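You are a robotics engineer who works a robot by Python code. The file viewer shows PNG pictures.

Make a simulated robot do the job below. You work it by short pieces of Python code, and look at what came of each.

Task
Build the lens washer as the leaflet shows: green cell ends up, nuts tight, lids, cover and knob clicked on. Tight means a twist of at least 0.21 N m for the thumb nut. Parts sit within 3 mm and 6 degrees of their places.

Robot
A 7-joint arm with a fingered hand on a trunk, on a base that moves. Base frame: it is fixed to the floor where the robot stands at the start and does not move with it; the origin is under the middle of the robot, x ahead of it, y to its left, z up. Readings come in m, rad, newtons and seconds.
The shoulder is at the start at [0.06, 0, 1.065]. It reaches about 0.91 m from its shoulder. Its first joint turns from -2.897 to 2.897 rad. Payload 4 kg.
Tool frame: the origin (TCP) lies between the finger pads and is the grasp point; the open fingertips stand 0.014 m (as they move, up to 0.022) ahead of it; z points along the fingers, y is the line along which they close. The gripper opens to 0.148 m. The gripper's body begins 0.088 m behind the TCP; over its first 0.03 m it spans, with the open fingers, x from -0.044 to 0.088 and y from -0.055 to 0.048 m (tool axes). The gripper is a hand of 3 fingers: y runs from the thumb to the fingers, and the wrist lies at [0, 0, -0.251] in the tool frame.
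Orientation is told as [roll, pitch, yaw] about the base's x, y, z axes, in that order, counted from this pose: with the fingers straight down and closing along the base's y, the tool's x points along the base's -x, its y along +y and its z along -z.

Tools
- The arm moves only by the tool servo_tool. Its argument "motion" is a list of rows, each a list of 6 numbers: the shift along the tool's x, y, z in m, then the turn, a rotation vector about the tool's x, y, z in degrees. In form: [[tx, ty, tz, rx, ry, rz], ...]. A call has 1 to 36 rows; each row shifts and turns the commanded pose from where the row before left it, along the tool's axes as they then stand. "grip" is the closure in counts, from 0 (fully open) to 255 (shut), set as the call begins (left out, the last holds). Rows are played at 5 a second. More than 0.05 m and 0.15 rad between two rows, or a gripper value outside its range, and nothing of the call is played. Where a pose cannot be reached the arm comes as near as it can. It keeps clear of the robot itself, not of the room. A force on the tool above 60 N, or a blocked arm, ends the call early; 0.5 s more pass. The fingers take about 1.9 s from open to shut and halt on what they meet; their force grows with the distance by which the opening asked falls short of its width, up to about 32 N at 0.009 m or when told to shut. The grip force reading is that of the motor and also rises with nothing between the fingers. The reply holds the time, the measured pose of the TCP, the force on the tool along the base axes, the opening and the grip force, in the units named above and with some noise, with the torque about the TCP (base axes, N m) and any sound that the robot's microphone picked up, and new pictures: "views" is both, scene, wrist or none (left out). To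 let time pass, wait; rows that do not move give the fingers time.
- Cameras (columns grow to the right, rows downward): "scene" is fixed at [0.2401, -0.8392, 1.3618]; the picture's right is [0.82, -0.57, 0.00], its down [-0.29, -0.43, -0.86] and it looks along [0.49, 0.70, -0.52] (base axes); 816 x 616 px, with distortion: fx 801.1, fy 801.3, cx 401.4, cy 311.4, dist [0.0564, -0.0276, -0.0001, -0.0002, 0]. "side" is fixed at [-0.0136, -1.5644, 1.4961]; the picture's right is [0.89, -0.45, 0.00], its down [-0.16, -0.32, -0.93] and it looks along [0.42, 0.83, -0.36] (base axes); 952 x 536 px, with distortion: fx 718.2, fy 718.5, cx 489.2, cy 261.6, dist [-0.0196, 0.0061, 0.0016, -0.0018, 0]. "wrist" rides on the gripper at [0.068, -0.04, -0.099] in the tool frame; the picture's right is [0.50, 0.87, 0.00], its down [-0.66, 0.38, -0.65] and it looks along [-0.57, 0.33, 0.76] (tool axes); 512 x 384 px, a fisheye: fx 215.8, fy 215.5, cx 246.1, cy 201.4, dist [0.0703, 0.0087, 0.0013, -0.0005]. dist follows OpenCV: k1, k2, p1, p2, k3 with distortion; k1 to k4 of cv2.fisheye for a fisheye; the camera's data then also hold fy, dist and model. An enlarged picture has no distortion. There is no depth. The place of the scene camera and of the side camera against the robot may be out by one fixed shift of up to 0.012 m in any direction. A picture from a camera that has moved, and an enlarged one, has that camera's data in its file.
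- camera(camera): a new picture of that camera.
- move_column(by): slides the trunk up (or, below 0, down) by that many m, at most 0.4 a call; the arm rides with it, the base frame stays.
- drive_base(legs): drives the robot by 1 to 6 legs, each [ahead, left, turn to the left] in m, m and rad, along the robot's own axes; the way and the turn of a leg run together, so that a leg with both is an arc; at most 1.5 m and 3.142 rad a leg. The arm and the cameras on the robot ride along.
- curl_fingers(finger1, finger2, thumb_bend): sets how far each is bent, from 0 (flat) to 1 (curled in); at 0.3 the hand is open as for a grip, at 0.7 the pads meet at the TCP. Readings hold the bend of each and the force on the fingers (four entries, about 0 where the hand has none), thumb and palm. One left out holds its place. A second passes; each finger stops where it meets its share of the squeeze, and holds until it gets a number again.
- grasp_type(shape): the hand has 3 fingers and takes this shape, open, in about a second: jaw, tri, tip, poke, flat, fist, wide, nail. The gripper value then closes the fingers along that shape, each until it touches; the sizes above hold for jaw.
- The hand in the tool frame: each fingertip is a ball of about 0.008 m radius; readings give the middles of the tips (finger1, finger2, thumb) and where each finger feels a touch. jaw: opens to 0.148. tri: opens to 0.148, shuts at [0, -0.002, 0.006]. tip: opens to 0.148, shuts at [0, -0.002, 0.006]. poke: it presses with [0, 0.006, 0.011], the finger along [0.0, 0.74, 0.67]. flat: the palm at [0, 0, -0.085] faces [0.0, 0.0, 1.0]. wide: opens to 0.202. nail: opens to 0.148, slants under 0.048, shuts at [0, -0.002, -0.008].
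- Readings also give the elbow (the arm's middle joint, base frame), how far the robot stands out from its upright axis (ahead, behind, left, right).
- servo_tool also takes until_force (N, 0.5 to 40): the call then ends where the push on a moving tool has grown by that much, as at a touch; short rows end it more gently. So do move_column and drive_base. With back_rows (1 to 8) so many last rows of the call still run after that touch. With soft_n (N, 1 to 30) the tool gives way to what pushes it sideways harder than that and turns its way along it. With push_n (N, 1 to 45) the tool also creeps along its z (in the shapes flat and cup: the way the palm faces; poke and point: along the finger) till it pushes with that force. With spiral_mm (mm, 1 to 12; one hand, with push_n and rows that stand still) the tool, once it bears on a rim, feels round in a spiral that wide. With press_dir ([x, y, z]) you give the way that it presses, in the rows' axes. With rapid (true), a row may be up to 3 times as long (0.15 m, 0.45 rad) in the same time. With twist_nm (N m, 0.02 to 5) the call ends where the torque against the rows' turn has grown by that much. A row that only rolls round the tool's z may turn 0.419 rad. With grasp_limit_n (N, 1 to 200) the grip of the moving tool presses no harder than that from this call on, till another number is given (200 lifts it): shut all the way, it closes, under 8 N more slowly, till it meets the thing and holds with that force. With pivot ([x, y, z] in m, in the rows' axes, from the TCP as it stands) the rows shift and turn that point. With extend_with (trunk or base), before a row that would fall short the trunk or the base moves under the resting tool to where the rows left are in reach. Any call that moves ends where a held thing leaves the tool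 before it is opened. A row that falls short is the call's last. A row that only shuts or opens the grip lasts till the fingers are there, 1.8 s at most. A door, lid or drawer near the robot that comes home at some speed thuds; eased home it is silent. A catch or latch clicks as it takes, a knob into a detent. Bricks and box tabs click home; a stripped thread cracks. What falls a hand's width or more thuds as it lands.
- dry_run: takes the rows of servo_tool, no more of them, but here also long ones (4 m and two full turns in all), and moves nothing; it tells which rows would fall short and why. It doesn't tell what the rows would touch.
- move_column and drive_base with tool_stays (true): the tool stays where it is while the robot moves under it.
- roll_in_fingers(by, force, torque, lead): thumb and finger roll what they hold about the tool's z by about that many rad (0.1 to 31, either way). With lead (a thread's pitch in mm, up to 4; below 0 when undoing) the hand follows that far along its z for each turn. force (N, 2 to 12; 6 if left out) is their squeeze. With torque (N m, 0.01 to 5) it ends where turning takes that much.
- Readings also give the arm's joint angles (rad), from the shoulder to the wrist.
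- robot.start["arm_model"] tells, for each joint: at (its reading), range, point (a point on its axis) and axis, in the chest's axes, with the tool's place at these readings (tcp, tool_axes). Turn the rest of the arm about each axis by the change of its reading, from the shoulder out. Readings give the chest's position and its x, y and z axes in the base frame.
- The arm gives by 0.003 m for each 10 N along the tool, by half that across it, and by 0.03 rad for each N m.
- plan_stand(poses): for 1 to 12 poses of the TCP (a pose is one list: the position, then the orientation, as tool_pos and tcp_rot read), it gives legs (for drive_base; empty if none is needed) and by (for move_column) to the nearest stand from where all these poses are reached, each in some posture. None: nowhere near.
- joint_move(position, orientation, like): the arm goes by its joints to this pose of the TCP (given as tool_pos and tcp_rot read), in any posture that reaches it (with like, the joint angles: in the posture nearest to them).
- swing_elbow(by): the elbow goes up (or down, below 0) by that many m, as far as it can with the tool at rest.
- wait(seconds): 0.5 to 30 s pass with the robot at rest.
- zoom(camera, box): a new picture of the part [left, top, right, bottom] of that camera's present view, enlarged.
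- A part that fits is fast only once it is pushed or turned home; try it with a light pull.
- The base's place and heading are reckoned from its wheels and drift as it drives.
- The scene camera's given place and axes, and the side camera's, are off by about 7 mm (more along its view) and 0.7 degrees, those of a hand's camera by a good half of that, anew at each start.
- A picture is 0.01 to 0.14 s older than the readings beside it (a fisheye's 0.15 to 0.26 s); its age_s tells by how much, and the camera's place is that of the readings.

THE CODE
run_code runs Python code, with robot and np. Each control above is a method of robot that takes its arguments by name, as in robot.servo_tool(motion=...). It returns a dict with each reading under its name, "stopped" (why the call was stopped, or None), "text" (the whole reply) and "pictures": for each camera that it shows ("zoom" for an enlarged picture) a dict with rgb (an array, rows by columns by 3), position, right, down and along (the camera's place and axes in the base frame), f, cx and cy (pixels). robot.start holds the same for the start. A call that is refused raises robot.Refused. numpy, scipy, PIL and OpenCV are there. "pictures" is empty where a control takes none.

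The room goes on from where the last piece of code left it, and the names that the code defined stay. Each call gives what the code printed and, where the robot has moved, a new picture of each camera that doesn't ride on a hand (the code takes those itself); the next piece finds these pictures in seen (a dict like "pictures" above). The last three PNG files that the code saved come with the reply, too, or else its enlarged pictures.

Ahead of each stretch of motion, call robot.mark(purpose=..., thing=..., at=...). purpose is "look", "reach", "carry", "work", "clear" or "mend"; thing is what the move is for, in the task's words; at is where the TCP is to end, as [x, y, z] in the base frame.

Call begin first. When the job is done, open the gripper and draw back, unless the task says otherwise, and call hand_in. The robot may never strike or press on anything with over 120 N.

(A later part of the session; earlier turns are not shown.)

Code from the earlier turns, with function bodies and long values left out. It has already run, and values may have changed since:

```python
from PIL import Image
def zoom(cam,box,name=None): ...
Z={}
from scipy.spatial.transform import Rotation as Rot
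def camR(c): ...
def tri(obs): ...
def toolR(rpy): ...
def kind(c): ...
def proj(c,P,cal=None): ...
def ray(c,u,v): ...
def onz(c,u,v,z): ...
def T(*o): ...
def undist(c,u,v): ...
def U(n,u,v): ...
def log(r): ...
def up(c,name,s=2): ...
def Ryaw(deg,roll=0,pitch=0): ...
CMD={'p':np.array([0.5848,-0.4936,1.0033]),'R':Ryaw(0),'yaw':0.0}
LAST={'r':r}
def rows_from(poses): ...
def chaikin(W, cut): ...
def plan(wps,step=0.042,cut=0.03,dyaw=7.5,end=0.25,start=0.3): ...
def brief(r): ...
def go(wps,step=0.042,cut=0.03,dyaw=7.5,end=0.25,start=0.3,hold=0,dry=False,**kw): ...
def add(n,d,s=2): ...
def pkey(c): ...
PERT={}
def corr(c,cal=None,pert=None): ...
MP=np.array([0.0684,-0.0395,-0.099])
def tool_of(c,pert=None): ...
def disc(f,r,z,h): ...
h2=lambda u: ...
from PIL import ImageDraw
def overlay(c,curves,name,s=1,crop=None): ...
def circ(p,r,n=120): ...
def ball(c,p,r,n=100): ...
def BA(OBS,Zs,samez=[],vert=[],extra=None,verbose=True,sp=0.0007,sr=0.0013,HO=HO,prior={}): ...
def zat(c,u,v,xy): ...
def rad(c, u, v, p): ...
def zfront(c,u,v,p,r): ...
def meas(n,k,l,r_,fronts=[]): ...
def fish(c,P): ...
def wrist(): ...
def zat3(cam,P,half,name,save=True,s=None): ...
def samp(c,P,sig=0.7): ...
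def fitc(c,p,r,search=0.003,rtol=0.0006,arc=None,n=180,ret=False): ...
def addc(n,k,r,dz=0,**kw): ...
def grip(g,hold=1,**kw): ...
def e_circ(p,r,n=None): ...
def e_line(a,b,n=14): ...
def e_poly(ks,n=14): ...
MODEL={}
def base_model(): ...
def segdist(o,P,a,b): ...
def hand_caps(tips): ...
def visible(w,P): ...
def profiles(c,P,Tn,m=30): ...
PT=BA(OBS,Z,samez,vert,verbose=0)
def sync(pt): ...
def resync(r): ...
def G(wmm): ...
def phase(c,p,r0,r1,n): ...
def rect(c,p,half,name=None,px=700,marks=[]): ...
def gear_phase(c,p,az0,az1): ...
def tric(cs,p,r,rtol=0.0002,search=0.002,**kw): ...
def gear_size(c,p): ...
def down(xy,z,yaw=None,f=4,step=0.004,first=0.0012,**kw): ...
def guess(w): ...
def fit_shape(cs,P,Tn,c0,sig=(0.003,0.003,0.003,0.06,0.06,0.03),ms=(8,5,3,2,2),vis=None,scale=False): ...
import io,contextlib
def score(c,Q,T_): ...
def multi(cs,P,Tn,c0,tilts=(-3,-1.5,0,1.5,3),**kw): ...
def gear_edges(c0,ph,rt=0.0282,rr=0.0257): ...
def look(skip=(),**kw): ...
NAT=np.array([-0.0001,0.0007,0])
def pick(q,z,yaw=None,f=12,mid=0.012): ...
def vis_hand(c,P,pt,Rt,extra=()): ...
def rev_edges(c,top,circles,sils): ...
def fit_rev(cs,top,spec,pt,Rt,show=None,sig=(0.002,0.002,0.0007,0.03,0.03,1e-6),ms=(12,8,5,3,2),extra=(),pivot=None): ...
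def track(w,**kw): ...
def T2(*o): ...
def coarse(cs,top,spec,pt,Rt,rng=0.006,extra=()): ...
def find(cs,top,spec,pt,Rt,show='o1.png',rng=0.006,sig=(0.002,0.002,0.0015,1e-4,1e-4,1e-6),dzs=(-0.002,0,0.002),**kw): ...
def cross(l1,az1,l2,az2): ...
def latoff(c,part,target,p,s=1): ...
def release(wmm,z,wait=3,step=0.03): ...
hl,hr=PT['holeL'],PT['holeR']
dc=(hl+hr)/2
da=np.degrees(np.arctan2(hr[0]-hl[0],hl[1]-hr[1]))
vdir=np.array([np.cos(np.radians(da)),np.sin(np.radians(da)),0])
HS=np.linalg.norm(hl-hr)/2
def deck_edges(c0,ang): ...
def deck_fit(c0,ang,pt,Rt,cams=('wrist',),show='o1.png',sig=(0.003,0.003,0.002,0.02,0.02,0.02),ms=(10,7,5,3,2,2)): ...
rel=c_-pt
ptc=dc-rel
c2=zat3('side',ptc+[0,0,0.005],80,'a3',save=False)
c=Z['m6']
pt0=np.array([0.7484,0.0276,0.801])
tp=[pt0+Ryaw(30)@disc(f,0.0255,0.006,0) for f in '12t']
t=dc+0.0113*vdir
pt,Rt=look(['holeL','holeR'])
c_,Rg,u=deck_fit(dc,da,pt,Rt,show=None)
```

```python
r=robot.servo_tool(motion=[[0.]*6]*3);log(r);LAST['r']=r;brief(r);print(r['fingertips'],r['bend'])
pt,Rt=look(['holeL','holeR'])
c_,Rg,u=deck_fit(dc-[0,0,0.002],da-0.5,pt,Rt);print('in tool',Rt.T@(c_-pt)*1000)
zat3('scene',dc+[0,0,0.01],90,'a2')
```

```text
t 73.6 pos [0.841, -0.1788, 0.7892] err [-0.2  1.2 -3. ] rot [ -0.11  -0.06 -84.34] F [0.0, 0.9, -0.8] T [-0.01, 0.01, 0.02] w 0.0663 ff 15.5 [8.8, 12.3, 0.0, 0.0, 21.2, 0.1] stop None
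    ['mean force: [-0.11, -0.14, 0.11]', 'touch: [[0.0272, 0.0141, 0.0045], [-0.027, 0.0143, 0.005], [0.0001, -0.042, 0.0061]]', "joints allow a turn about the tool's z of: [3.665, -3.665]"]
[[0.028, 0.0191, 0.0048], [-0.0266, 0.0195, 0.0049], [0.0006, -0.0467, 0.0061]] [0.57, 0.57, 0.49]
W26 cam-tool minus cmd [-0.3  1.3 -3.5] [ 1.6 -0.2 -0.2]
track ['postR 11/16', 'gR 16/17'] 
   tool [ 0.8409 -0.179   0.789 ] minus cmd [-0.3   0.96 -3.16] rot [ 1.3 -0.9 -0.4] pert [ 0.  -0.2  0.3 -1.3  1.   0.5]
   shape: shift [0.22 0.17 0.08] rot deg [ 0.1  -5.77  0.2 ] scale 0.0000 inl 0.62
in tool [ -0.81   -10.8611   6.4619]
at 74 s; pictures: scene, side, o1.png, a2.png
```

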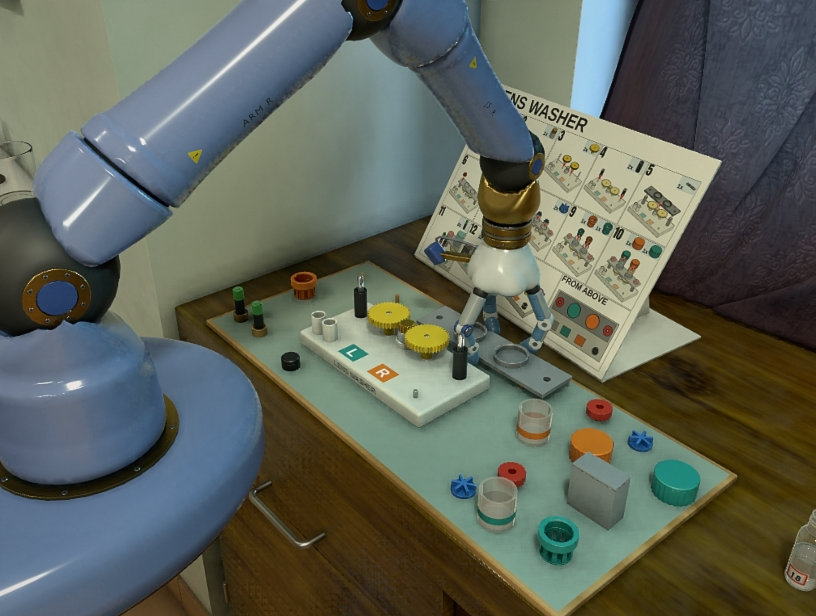

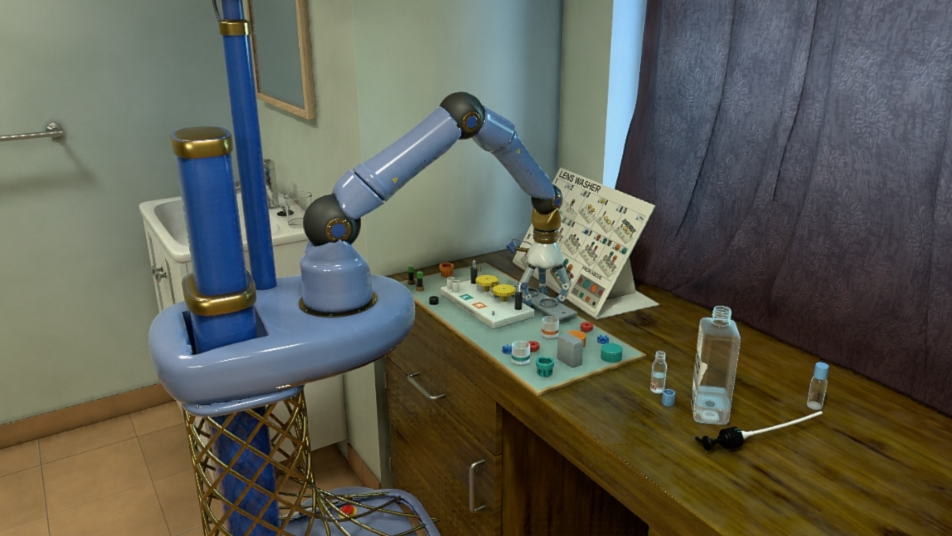

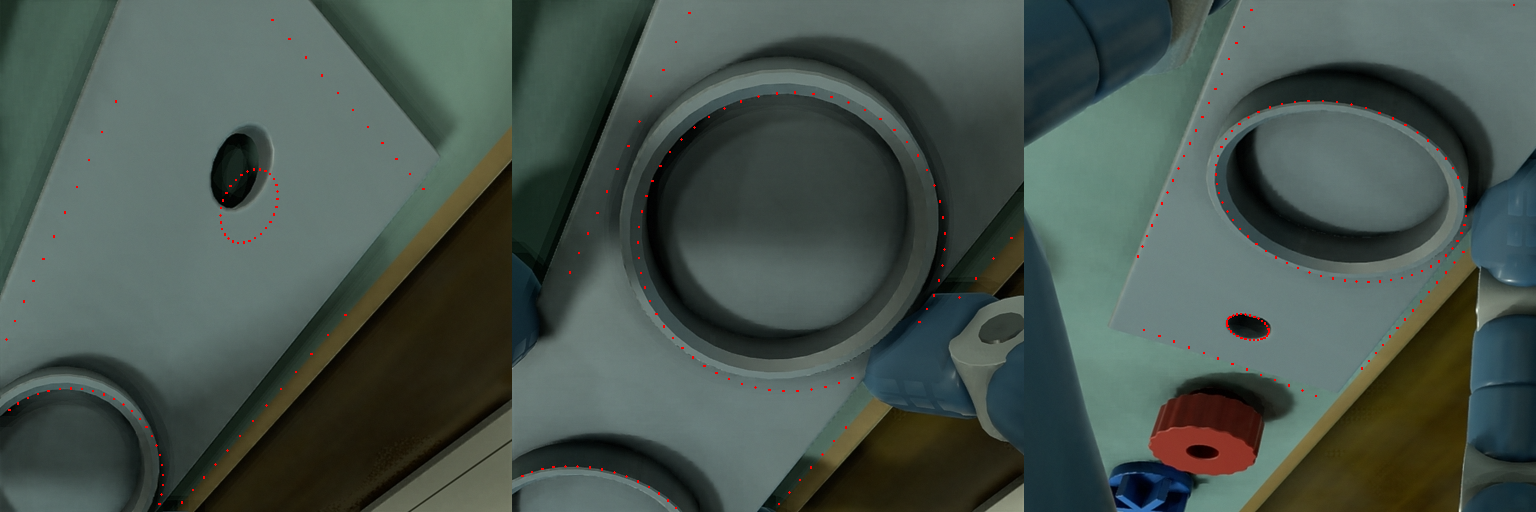

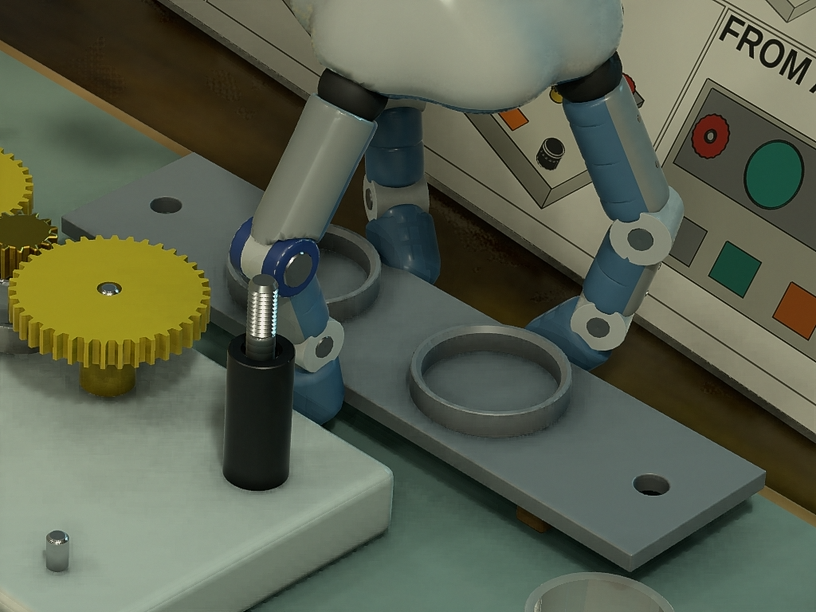

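```python
def deck_multi(c0,ang,pt,Rt,show='o1.png',zs=(-0.002,0,0.002)):
    v=np.array([np.cos(np.radians(ang)),np.sin(np.radians(ang)),0]);u=np.array([v[1],-v[0],0])
    cs=[zat3('wrist',c0+s*u,h,'d%d'%i,save=False) for i,(s,h) in enumerate([(-0.085,75),(-0.03,70),(0.06,60)])];out=[]
    for dz in zs:
        a,_,i1=fitc(cs[0],c0-HS*u+[0,0,dz],0.0048,search=0.006,rtol=0);b,_,i2=fitc(cs[2],c0+HS*u+[0,0,dz],0.0048,search=0.006,rtol=0)
        an=np.degrees(np.arctan2(b[0]-a[0],a[1]-b[1]));cc=a+(b-a)/np.linalg.norm(b-a)*HS
        P,Tn=deck_edges(cc,an);vis=[vis_hand(c,P,pt,Rt) for c in cs]
        with contextlib.redirect_stdout(io.StringIO()): c_,Rg,Q=fit_shape(cs,P,Tn,cc,sig=(0.003,0.003,0.002,0.02,0.03,0.02),ms=(10,7,5,3,2,2),vis=vis)
        sc=np.mean([score(c,Q[ok],(Tn@Rg.T)[ok]) for c,ok in zip(cs,vis)]);Rf=Rg@Rot.from_euler('z',an,degrees=True).as_matrix()
        print('   dz',dz,'holes %.1f'%(np.linalg.norm(b-a)*1000),c_,np.round(Rot.from_matrix(Rf).as_euler('ZYX',degrees=True),2),'score %.3f'%sc);out.append((sc,c_,Rf,Q,vis))
    sc,c_,Rf,Q,vis=max(out,key=lambda o:o[0])
    if show:
        ims=[]
        for c,ok in zip(cs,vis):
            im=Image.fromarray(c['rgb']).copy();d=ImageDraw.Draw(im)
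            for a,b in proj(c,Q[ok]): d.ellipse([a-.7,b-.7,a+.7,b+.7],fill=(255,0,0))
            ims.append(np.array(im))
        Image.fromarray(np.hstack(ims)).save(show)
    return c_,Rf
c_,Rf=deck_multi(dc+[-0.003,0,-0.002],da,pt,Rt);offD=Rt.T@(c_-pt);RD=Rt.T@Rf;print('in tool',offD*1000)
```

```text
dz -0.002 holes 198.8 [ 0.8269 -0.1784  0.7819] [ 6.74 -4.35  0.62] score 0.377
   dz 0 holes 195.4 [ 0.827  -0.1791  0.7844] [ 6.73 -0.66  0.08] score 0.571
   dz 0.002 holes 191.8 [ 0.827  -0.1791  0.7844] [ 6.72 -0.66  0.08] score 0.574
in tool [  1.2581 -13.831    4.6714]
at 74 s; pictures: o1.png
```

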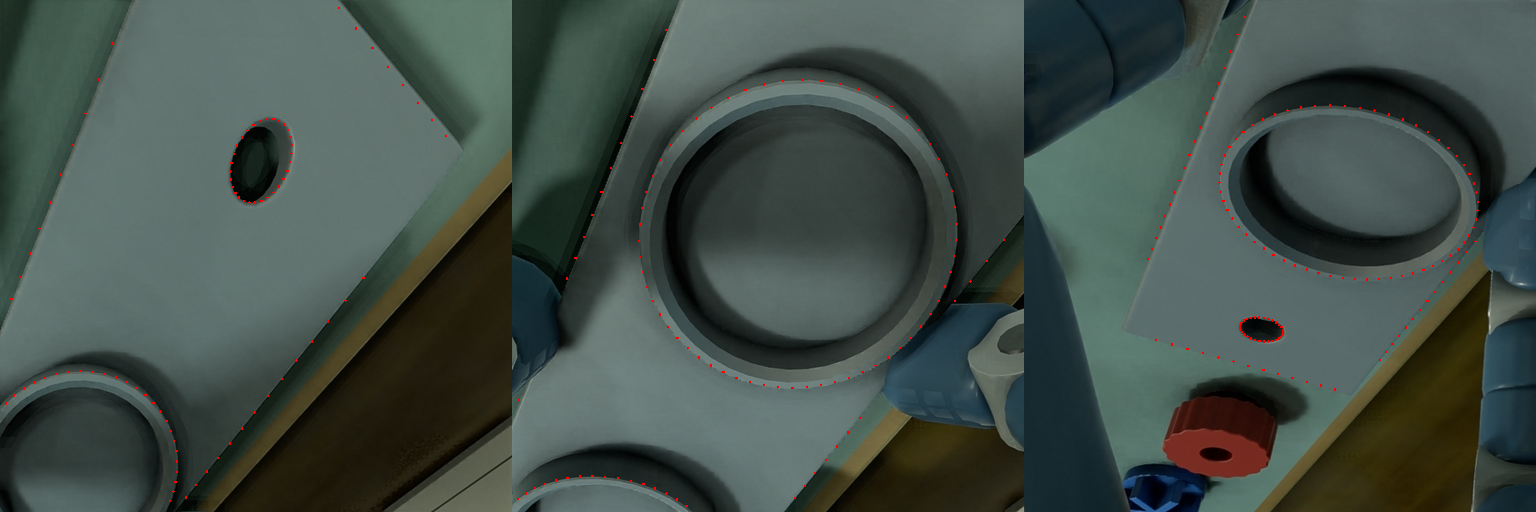

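```python
pl,pr=PT['postL'],PT['postR'];pc=(pl+pr)/2;pa=np.degrees(np.arctan2(pr[0]-pl[0],pl[1]-pr[1]));print(pc,pa,np.linalg.norm(pl-pr))
for k in ['holeL','holeR']: MODEL.pop(k)
CMD['p']=np.array([0.8411,-0.1795,0.7895]);yaw=CMD['yaw']
tgt=pc-Ryaw(yaw)@(offD*[1,1,0])
robot.mark(purpose='carry',thing='deck',at=[float(tgt[0]),float(tgt[1]),0.839])
p=CMD['p']
r=go([[p[0],p[1],0.886,yaw],[tgt[0],tgt[1],0.886,yaw],[tgt[0],tgt[1],0.8640,yaw]],step=0.028,cut=0.012,end=0.12,start=0.2)
print(r['fingertips'])
w=wrist();pt,Rt=guess(w);up(w,'w0.png')
zat3('scene',pl+[0,0,0.003],68,'a2');zat3('scene',pr+[0,0,0.003],68,'a3')
```

```text
[ 0.7374 -0.1187  0.8501] 6.771299850170135 0.1923095966816124
t 76.2 pos [0.7519, -0.1179, 0.8639] err [ 0.6  0.7 -0.1] rot [ -0.11  -0.06 -84.34] F [-0.1, -0.1, -0.2] T [-0.01, -0.03, -0.01] w 0.0678 ff 16.1 [10.1, 12.6, 0.0, 0.0, 22.5, 0.0] stop None
    ['touch: [[0.0282, 0.0118, 0.0046], [-0.0272, 0.0127, 0.0054], [0.0005, -0.0439, 0.0069]]', "joints allow a turn about the tool's z of: [3.665, -4.014]"]
[[0.0291, 0.0163, 0.0041], [-0.027, 0.0174, 0.0055], [-0.0003, -0.0489, 0.0064]]
W27 cam-tool minus cmd [-1.2  0.9  1.2] [0.9 2.3 2. ]
at 76 s; pictures: scene, side, w0.png, a2.png, a3.png
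```

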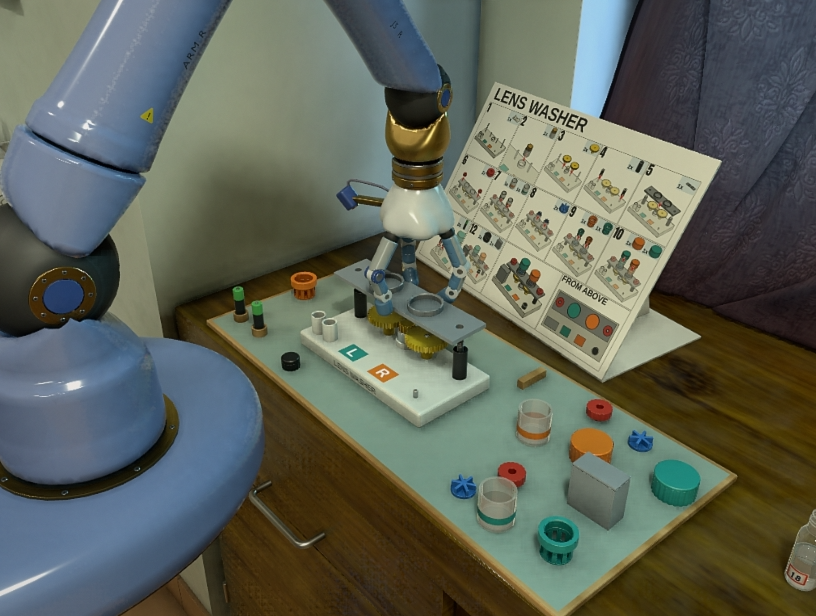

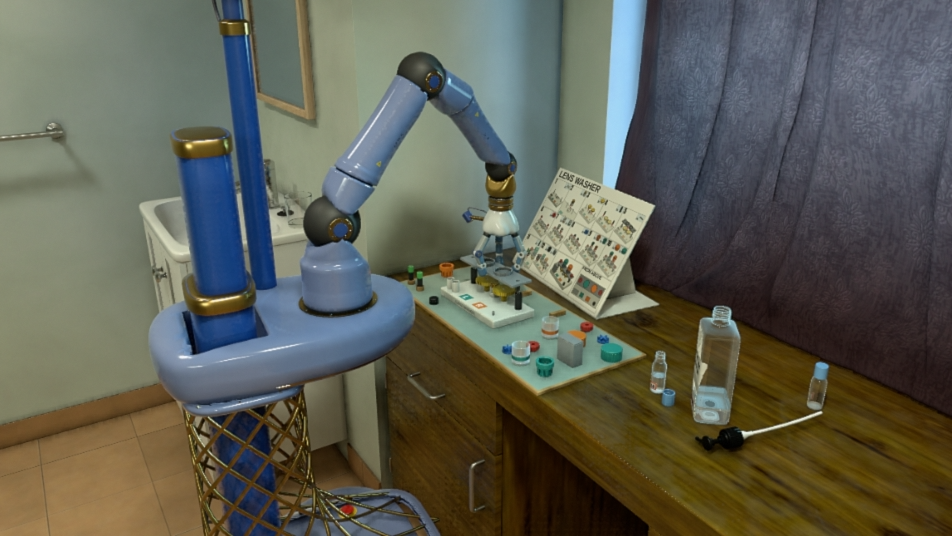

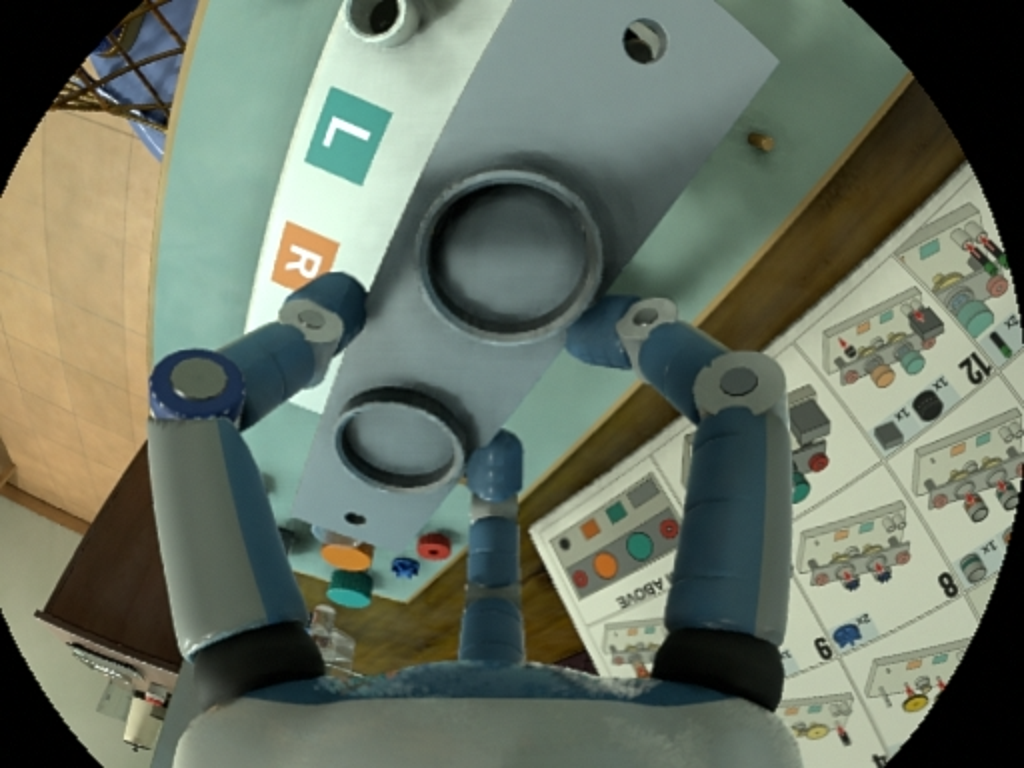

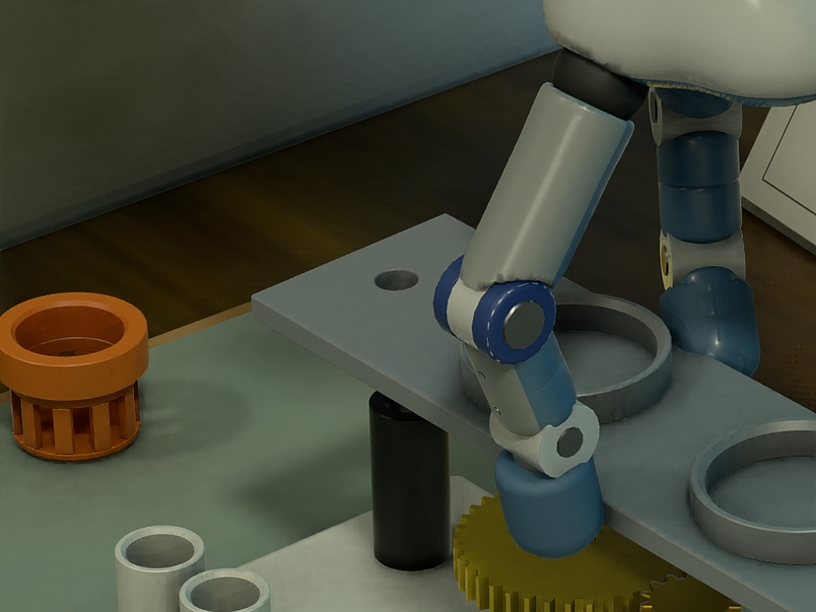

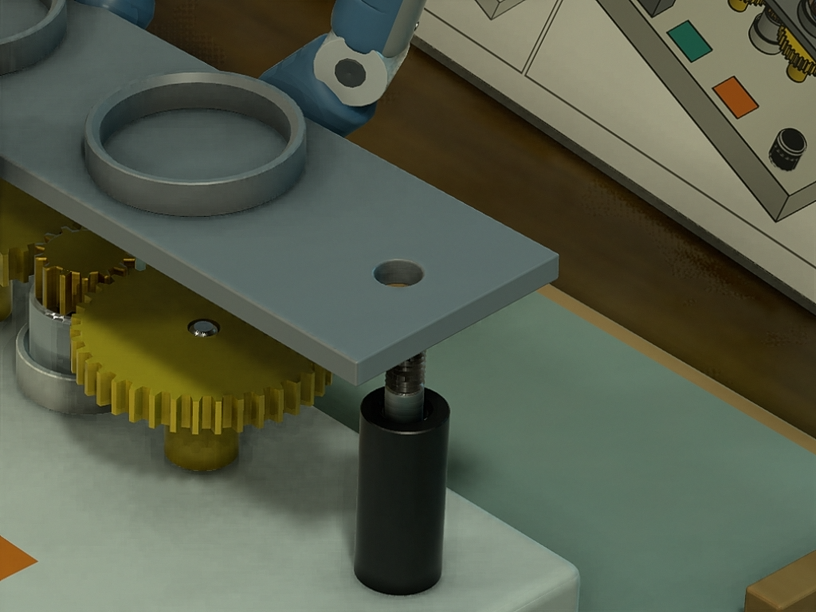

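```python
pt,Rt=track(w,keys=['L','R','well2','well1'],show='tr.png')
c_,Rf=deck_multi(pt+Rt@(offD+[0,-0.002,0]),6.7,pt,Rt,show=None,zs=(-0.001,0.001));print('in tool',Rt.T@(c_-pt)*1000)
HL=c_+Rf@[0,HS,0];HR=c_+Rf@[0,-HS,0];print('wrist: L',(HL-pl)*1000,'R',(HR-pr)*1000)
for n,H_,p_ in [('a2',HL,pl),('a3',HR,pr)]:
    q,R_,inl=fitc(Z[n],H_,0.0048,search=0.004,rtol=0);print('scene',(q-p_)*1000,inl,'lateral',-rad(Z[n],*proj(Z[n],q),p_)*1000)
print('post R lateral in scene',(rad(Z['a3'],386,375,pr)+rad(Z['a3'],424,375,pr))*500)
c=zat3('wrist',HL,40,'b1',save=False);overlay(c,[(circ(pl,0.00285,60),(255,0,0)),(circ(pl-[0,0,0.001],0.0038,60),(0,255,0)),(circ(HL,0.0048,90),(255,255,0))],'o1.png',2)
```

```text
track ['L 56/56', 'R 18/34', 'well2 21/28'] 
   tool [ 0.7511 -0.118   0.8649] minus cmd [-0.23  0.6   0.92] rot [ 0.9 -0.1  0.5] pert [ 1.  -0.1 -0.4 -1.1 -0.7 -0.8]
   dz -0.001 holes 194.5 [ 0.735  -0.1181  0.8601] [ 6.88 -1.24 -0.33] score 0.532
   dz 0.001 holes 190.7 [ 0.735  -0.1181  0.8601] [ 6.88 -1.19 -0.33] score 0.534
in tool [  1.4867 -16.0364   4.8453]
wrist: L [-2.6313  0.5673  9.4057] R [-2.2879  0.6121 10.5054]
scene [-2.8574  0.49    9.4057] 0.6833333333333333 lateral -2.706636690409305
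scene [-2.4066  0.7913 10.5054] 0.8333333333333334 lateral -2.3666189025637276
post R lateral in scene 0.033732399798658885
at 76 s; pictures: tr.png, o1.png
```

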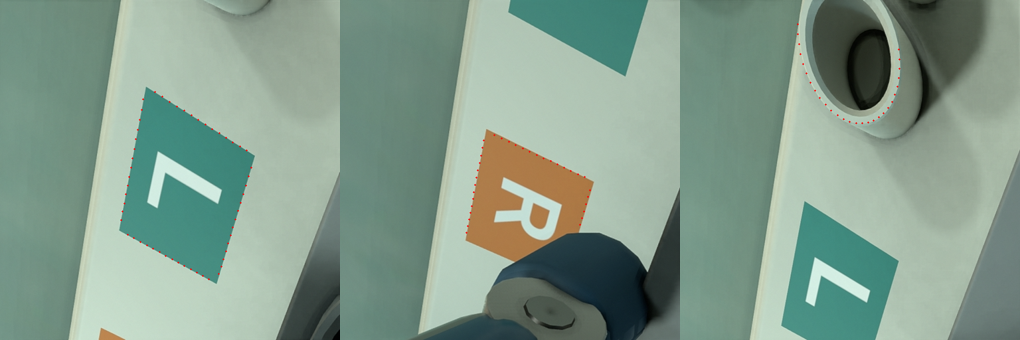

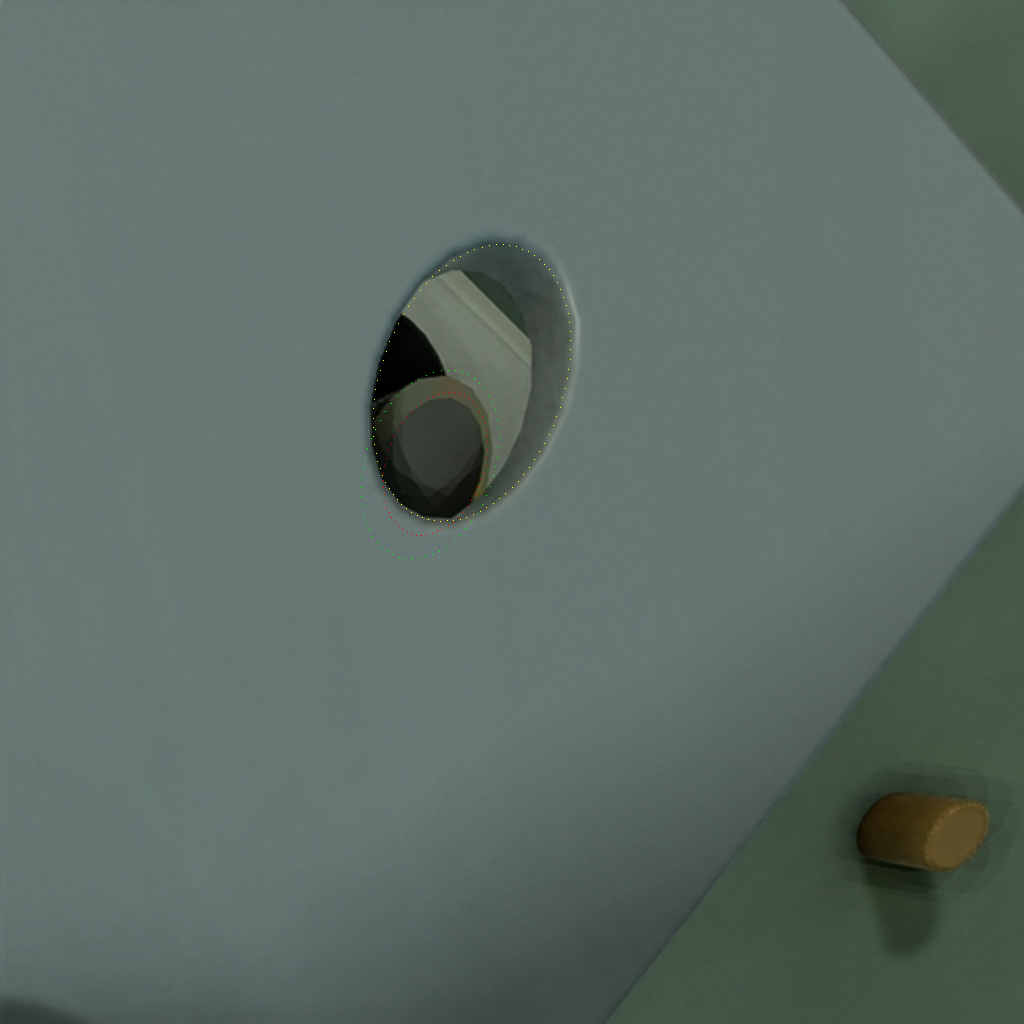

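```python
sync(pt)
r=down(pt[:2]+[0.0026,-0.0006],0.8372,yaw=CMD['yaw']-0.1,first=0.0025,step=0.004,f=5)
print(r['fingertips'])
zat3('scene',pl+[0,0,-0.015],68,'a2');zat3('scene',pr+[0,0,-0.015],68,'a3')
```

```text
t 78.5 pos [0.755, -0.1183, 0.8393] err [1.3 0.3 2.1] rot [ -0.17   0.06 -84.34] F [0.8, 0.0, 3.4] T [0.03, 0.11, -0.04] w 0.0667 ff 15.4 [9.5, 12.6, 0.1, 0.1, 22.3, 0.1] stop None
    ['touch: [[0.0293, 0.0123, 0.0056], [-0.0276, 0.013, 0.0054], [0.0, -0.0445, 0.0058]]', "joints allow a turn about the tool's z of: [3.665, -4.014]"]
[[0.0296, 0.0166, 0.0053], [-0.027, 0.0174, 0.0055], [-0.0003, -0.0489, 0.0064]]
at 79 s; pictures: scene, side, a2.png, a3.png
```

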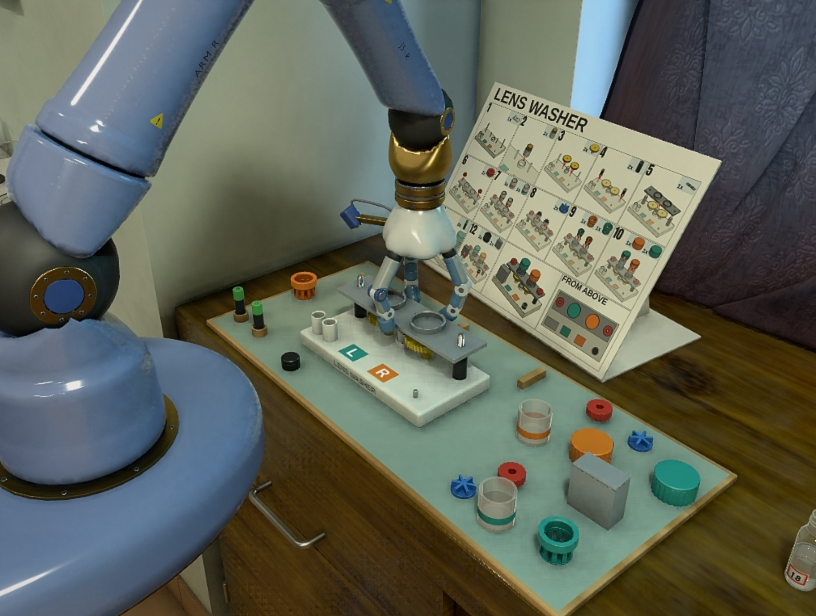

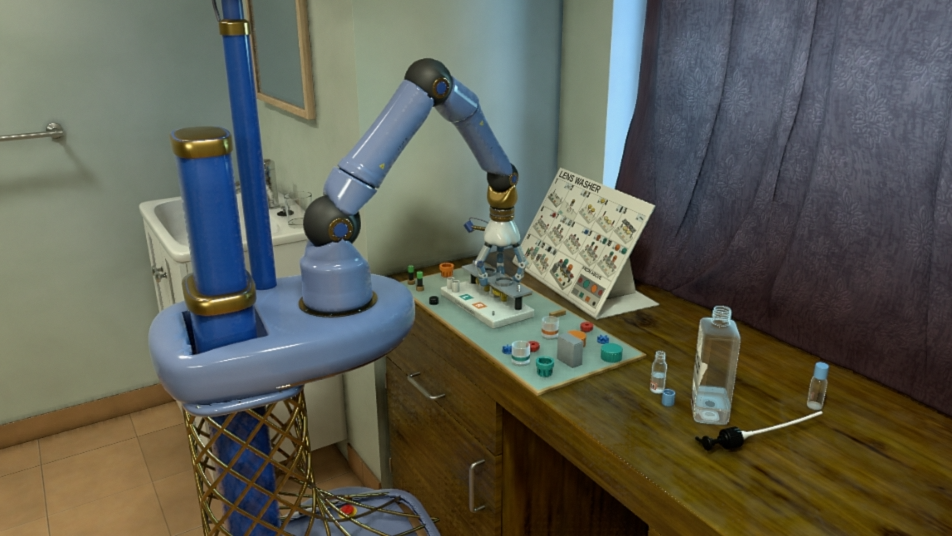

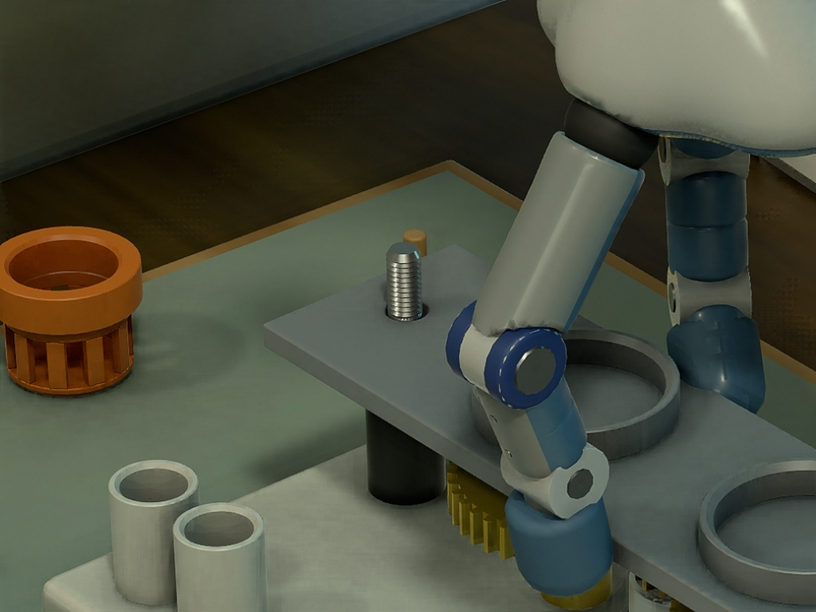

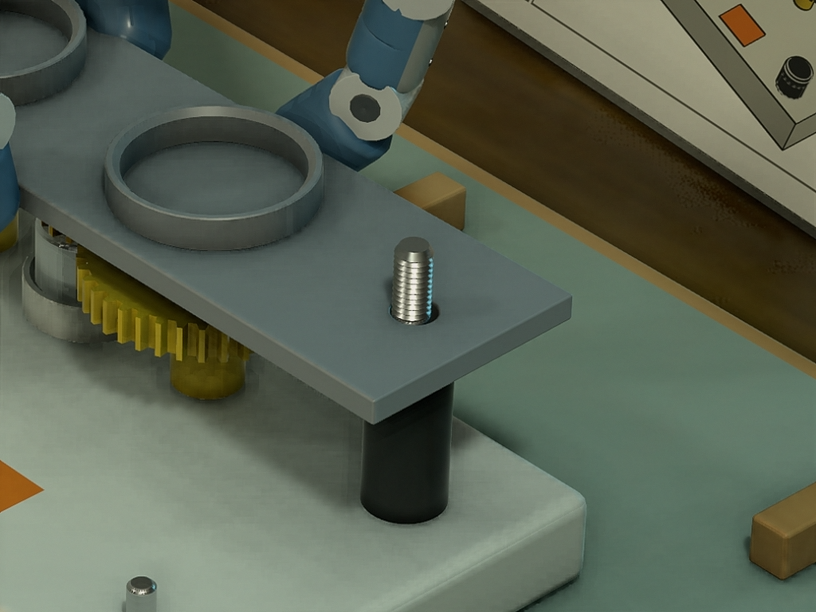

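```python
robot.mark(purpose='clear',thing='deck',at=[0.7537,-0.1186,0.839])
r=robot.grasp_type(shape='tip');log(r);LAST['r']=r;brief(r);print(r['fingertips'])
CMD['p']=np.array([0.7537,-0.1186,0.8375])
n2=PT['nut2'];p=CMD['p'];y0=CMD['yaw']
r=go([[p[0],p[1],0.878,y0]],step=0.025,end=0.6)
t=n2-Ryaw(-40)@NAT
robot.mark(purpose='reach',thing='thumb nut',at=[float(t[0]),float(t[1]),0.788])
r=go([[p[0]+0.012,p[1]-0.02,0.888,y0+3],[t[0],t[1],0.875,-40],[t[0],t[1],0.812,-40]],grip=G(41),cut=0.02,start=0.6,end=0.12)
print(r['fingertips'])
w=wrist();pt,Rt=guess(w);zat3('wrist',n2,50,'b1');zat3('scene',pc+[0,0,-0.02],120,'a2')
```

```text
t 79.4 pos [0.7548, -0.1173, 0.8372] err [1.1 1.3 0. ] rot [ -0.11  -0.06 -84.34] F [0.5, 0.7, 0.3] T [0.03, -0.01, -0.02] w 0.1397 ff 0.1 [0.0, 0.1, 0.1, 0.1, 0.0, 0.1] stop None
[[0.0696, 0.0401, 0.0066], [-0.0702, 0.04, 0.0067], [0.0007, -0.0811, 0.0071]]
t 80.7 pos [0.755, -0.1169, 0.8795] err [1.3 1.7 1.5] rot [  0.11   0.11 -84.4 ] F [-0.9, -0.2, 0.1] T [0.01, 0.01, 0.0] w 0.1474 ff 0.0 [0.1, 0.0, 0.1, 0.0, 0.0, 0.1] stop None
    ["joints allow a turn about the tool's z of: [3.665, -4.014]"]
t 83.1 pos [0.8551, -0.3495, 0.8102] err [ 0.7 -2.5 -1.8] rot [  0.    -0.06 -40.34] F [-0.7, -0.2, -0.7] T [-0.01, -0.02, 0.02] w 0.041 ff 0.0 [0.0, 0.1, 0.1, 0.1, 0.1, 0.0] stop None
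    ["joints allow a turn about the tool's z of: [4.712, -2.443]"]
[[0.0233, 0.0128, 0.0057], [-0.024, 0.0149, 0.0067], [-0.0001, -0.0304, 0.0058]]
W28 cam-tool minus cmd [ 0.2 -0.5 -2.8] [ 0.3 -0.4 -6.1]
at 83 s; pictures: scene, side, b1.png, a2.png
```

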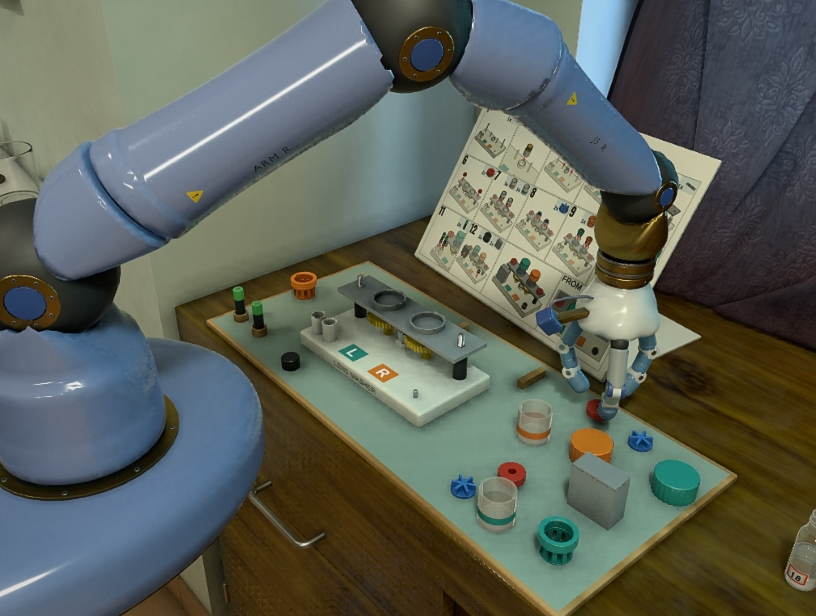

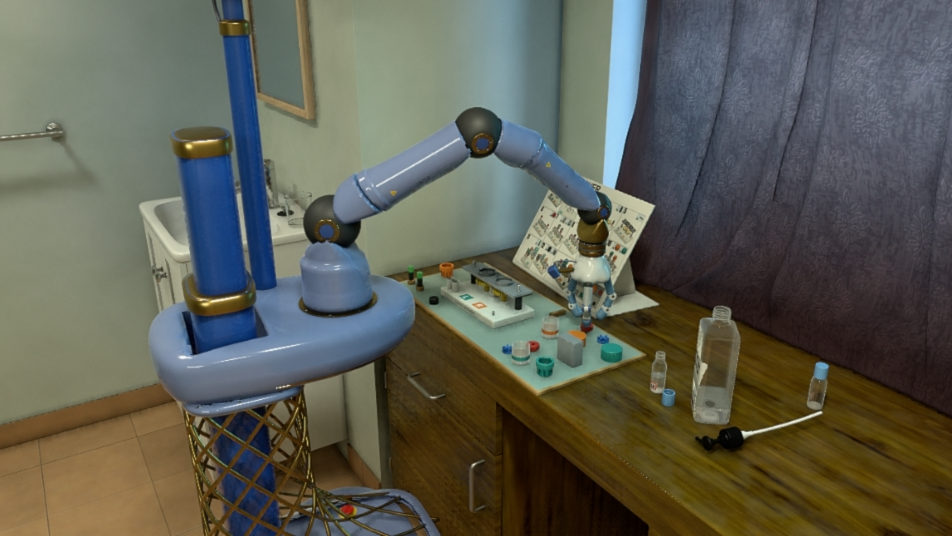

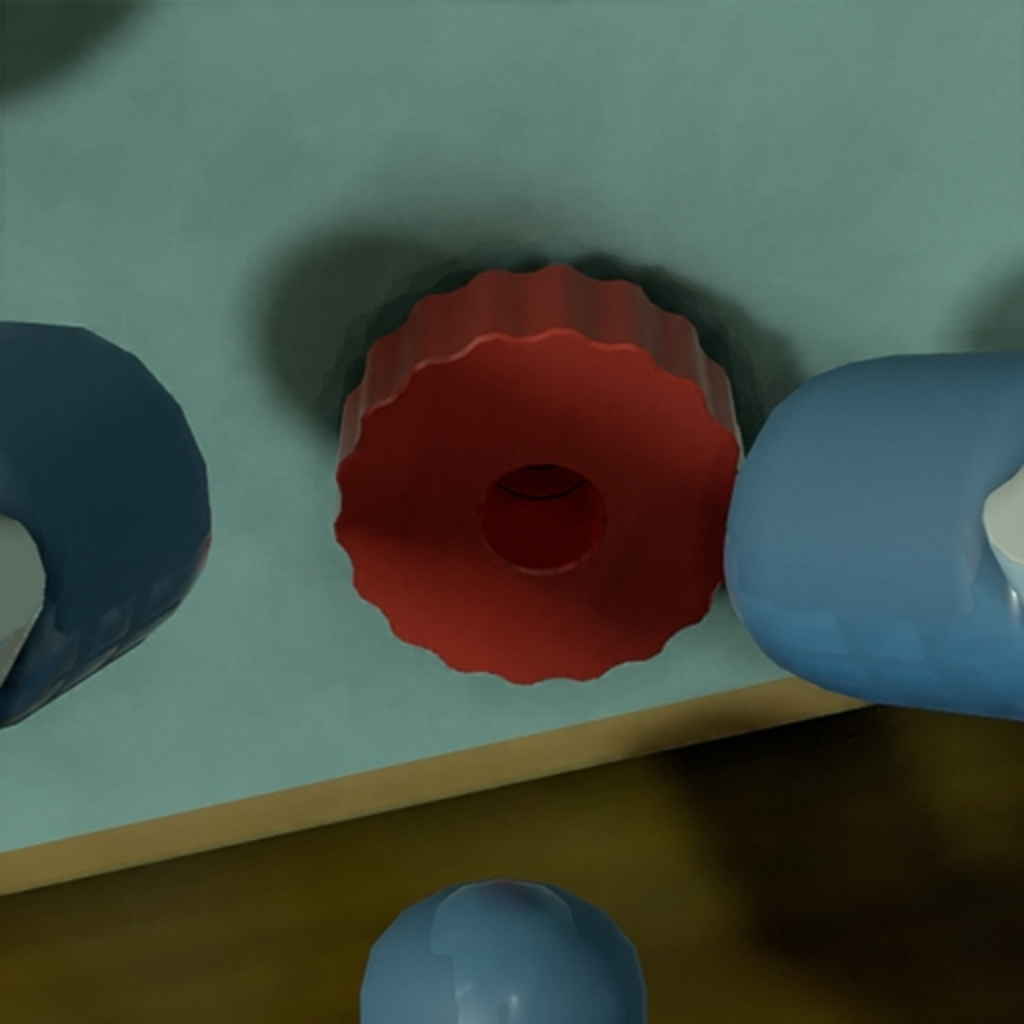

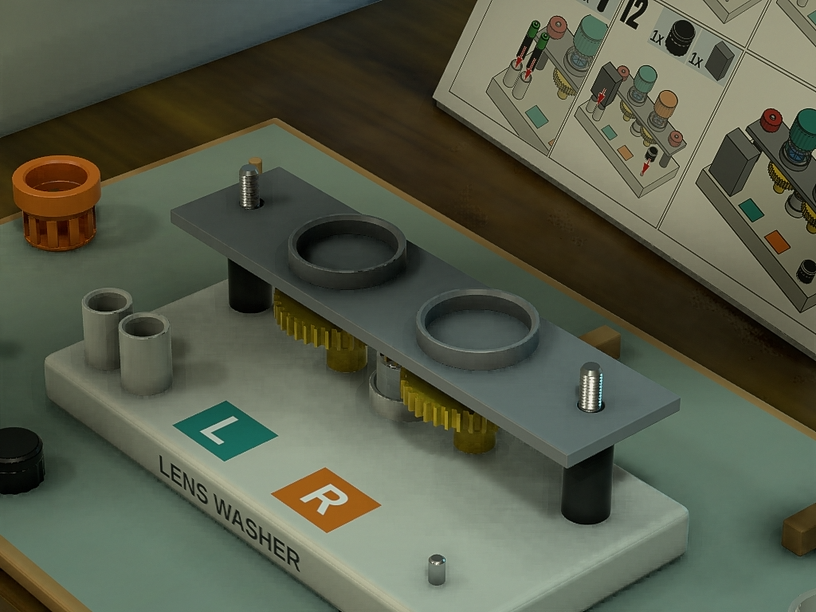

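```python
def set_tool(w,p,R=None):
    corr(w);p0,R0_=tool_of(w,{});R=R0_ if R is None else R
    PERT[w['_k']]=np.r_[np.array(p)+R@MP-np.array(w['position']),Rot.from_matrix(R@R0_.T).as_rotvec()];return tool_of(w)
def guess(w):
    corr(w);pc_,Rc=w['cmd'];p0,R0_=tool_of(w,{});Rr=toolR(LAST['r']['tcp_rot'])
    R=Rot.from_rotvec(0.45*Rot.from_matrix(Rr@Rc.T).as_rotvec()+0.4*Rot.from_matrix(R0_@Rc.T).as_rotvec()).as_matrix()@Rc
    return set_tool(w,0.5*p0+0.5*np.array(LAST['r']['tool_pos'])+[0,0,0.0012],R)
pt,Rt=guess(w)
q,R_,inl=fitc(Z['b1'],n2,0.0045,search=0.006,rtol=0.0004);print(q,R_,inl,(q-pt)*1000)
def outline(c,p,r0,r1,n=720):
    a=np.linspace(0,2*np.pi,n,endpoint=False);rs=np.arange(r0,r1,0.00003);I=samp(c,p+rs[None,:,None]*np.c_[np.cos(a),np.sin(a),0*a][:,None,:])
    Gd=np.nan_to_num(np.linalg.norm(np.gradient(I,axis=1),axis=2));return a,rs[Gd.argmax(1)],Gd.max(1)
for nm,c,p_ in [('wrist',Z['b1'],q),('scene',Z['p6'],fitc(Z['p6'],n2,0.0045,search=0.002,rtol=0.0004)[0])]:
    a,rr,g=outline(c,p_,0.0135,0.0158);azc=np.arctan2(*(p_-corr(c)[0])[[1,0]]);ok=np.cos(a-azc)>-0.1
    amp={n:abs(((rr-rr[ok].mean())*np.exp(1j*n*a))[ok].mean()) for n in range(12,26)};nb=max(amp,key=amp.get)
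    print(nm,'lobes',nb,'mean r',np.median(rr[ok]),'max',np.percentile(rr[ok],92),'sides',[round(np.median(rr[np.abs(np.angle(np.exp(1j*(a-azc-d))))<0.35])*1000,2) for d in(-1.4,0,1.4)])
```

```text
[ 0.854  -0.3454  0.7811] 0.0044271568508154665 0.85 [ -0.8089   3.0505 -29.7767]
wrist lobes 18 mean r 0.014580000000000018 max 0.015000000000000025 sides [np.float64(14.67), np.float64(14.7), np.float64(13.59)]
scene lobes 18 mean r 0.014760000000000021 max 0.015060000000000026 sides [np.float64(14.75), np.float64(14.76), np.float64(14.94)]
at 83 s; pictures: none, as the robot has not moved
```

```python
def pick(q,z,yaw=None,f=12,mid=0.010,uf=None,nat=NAT,hold=2):
    yaw=CMD['yaw'] if yaw is None else yaw;t=q-Ryaw(yaw)@nat;kw={'until_force':uf} if uf else {}
    r=go([[t[0],t[1],max(CMD['p'][2]-mid,z+0.004),yaw],[t[0],t[1],z,yaw]],step=0.005 if uf else 0.012,cut=0.004,end=0.5 if uf else 0.2,start=0.8 if uf else 0.3,**kw)
    if r['stopped']: CMD['p'][2]=r['tool_pos'][2]+0.001
    return grip(255,grasp_limit_n=f,hold=hold)
sync(n2-(q-pt));r=pick(n2,n2[2]+0.0068,mid=0.007,uf=2.5,f=10,nat=np.array([0,0.0003,0]))
w=wrist();pt,Rt=guess(w);zat3('wrist',n2,50,'b1');zat3('side',n2,80,'a3')
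q,R_,inl=fitc(Z['b1'],n2,0.0045,search=0.004,rtol=0.0003);off=Rt.T@(q-pt);print(q,R_,inl,'in tool',off*1000)
```

```text
t 84.6 pos [0.8548, -0.3432, 0.7879] err [ 0.1  3.5 -0. ] rot [  0.    -0.06 -40.34] F [0.2, -0.5, 0.2] T [-0.03, -0.05, 0.0] w 0.0407 ff 0.1 [0.1, 0.0, 0.1, 0.0, 0.0, 0.0] stop None
    ["joints allow a turn about the tool's z of: [4.712, -2.443]"]
t 85.9 pos [0.8548, -0.3432, 0.7876] err [ 0.1  3.5 -0.3] rot [  0.    -0.06 -40.34] F [-0.7, 0.2, -1.0] T [0.01, 0.01, 0.02] w 0.0259 ff 7.3 [6.0, 6.2, 0.1, 0.1, 6.0, 0.0] stop None
    ['mean force: [0.23, -0.03, 0.13]', 'touch: [[0.011, 0.0059, 0.0057], [-0.0135, 0.0069, 0.0062], [-0.001, -0.0161, 0.0052]]', "joints allow a turn about the tool's z of: [4.712, -2.443]"]
   tips r [17.3 20.5 22.6] z [5.7 5.9 5.6] centre [-1.92 -2.49] dia 24.5
W29 cam-tool minus cmd [-2.2  3.3  0.3] [ 0.6 -0.1 -5.4]
[ 0.8545 -0.3458  0.7811] 0.0044771432000640906 0.8277777777777777 in tool [-2.2319 -1.273   7.9652]
at 86 s; pictures: scene, side, b1.png, a3.png
```

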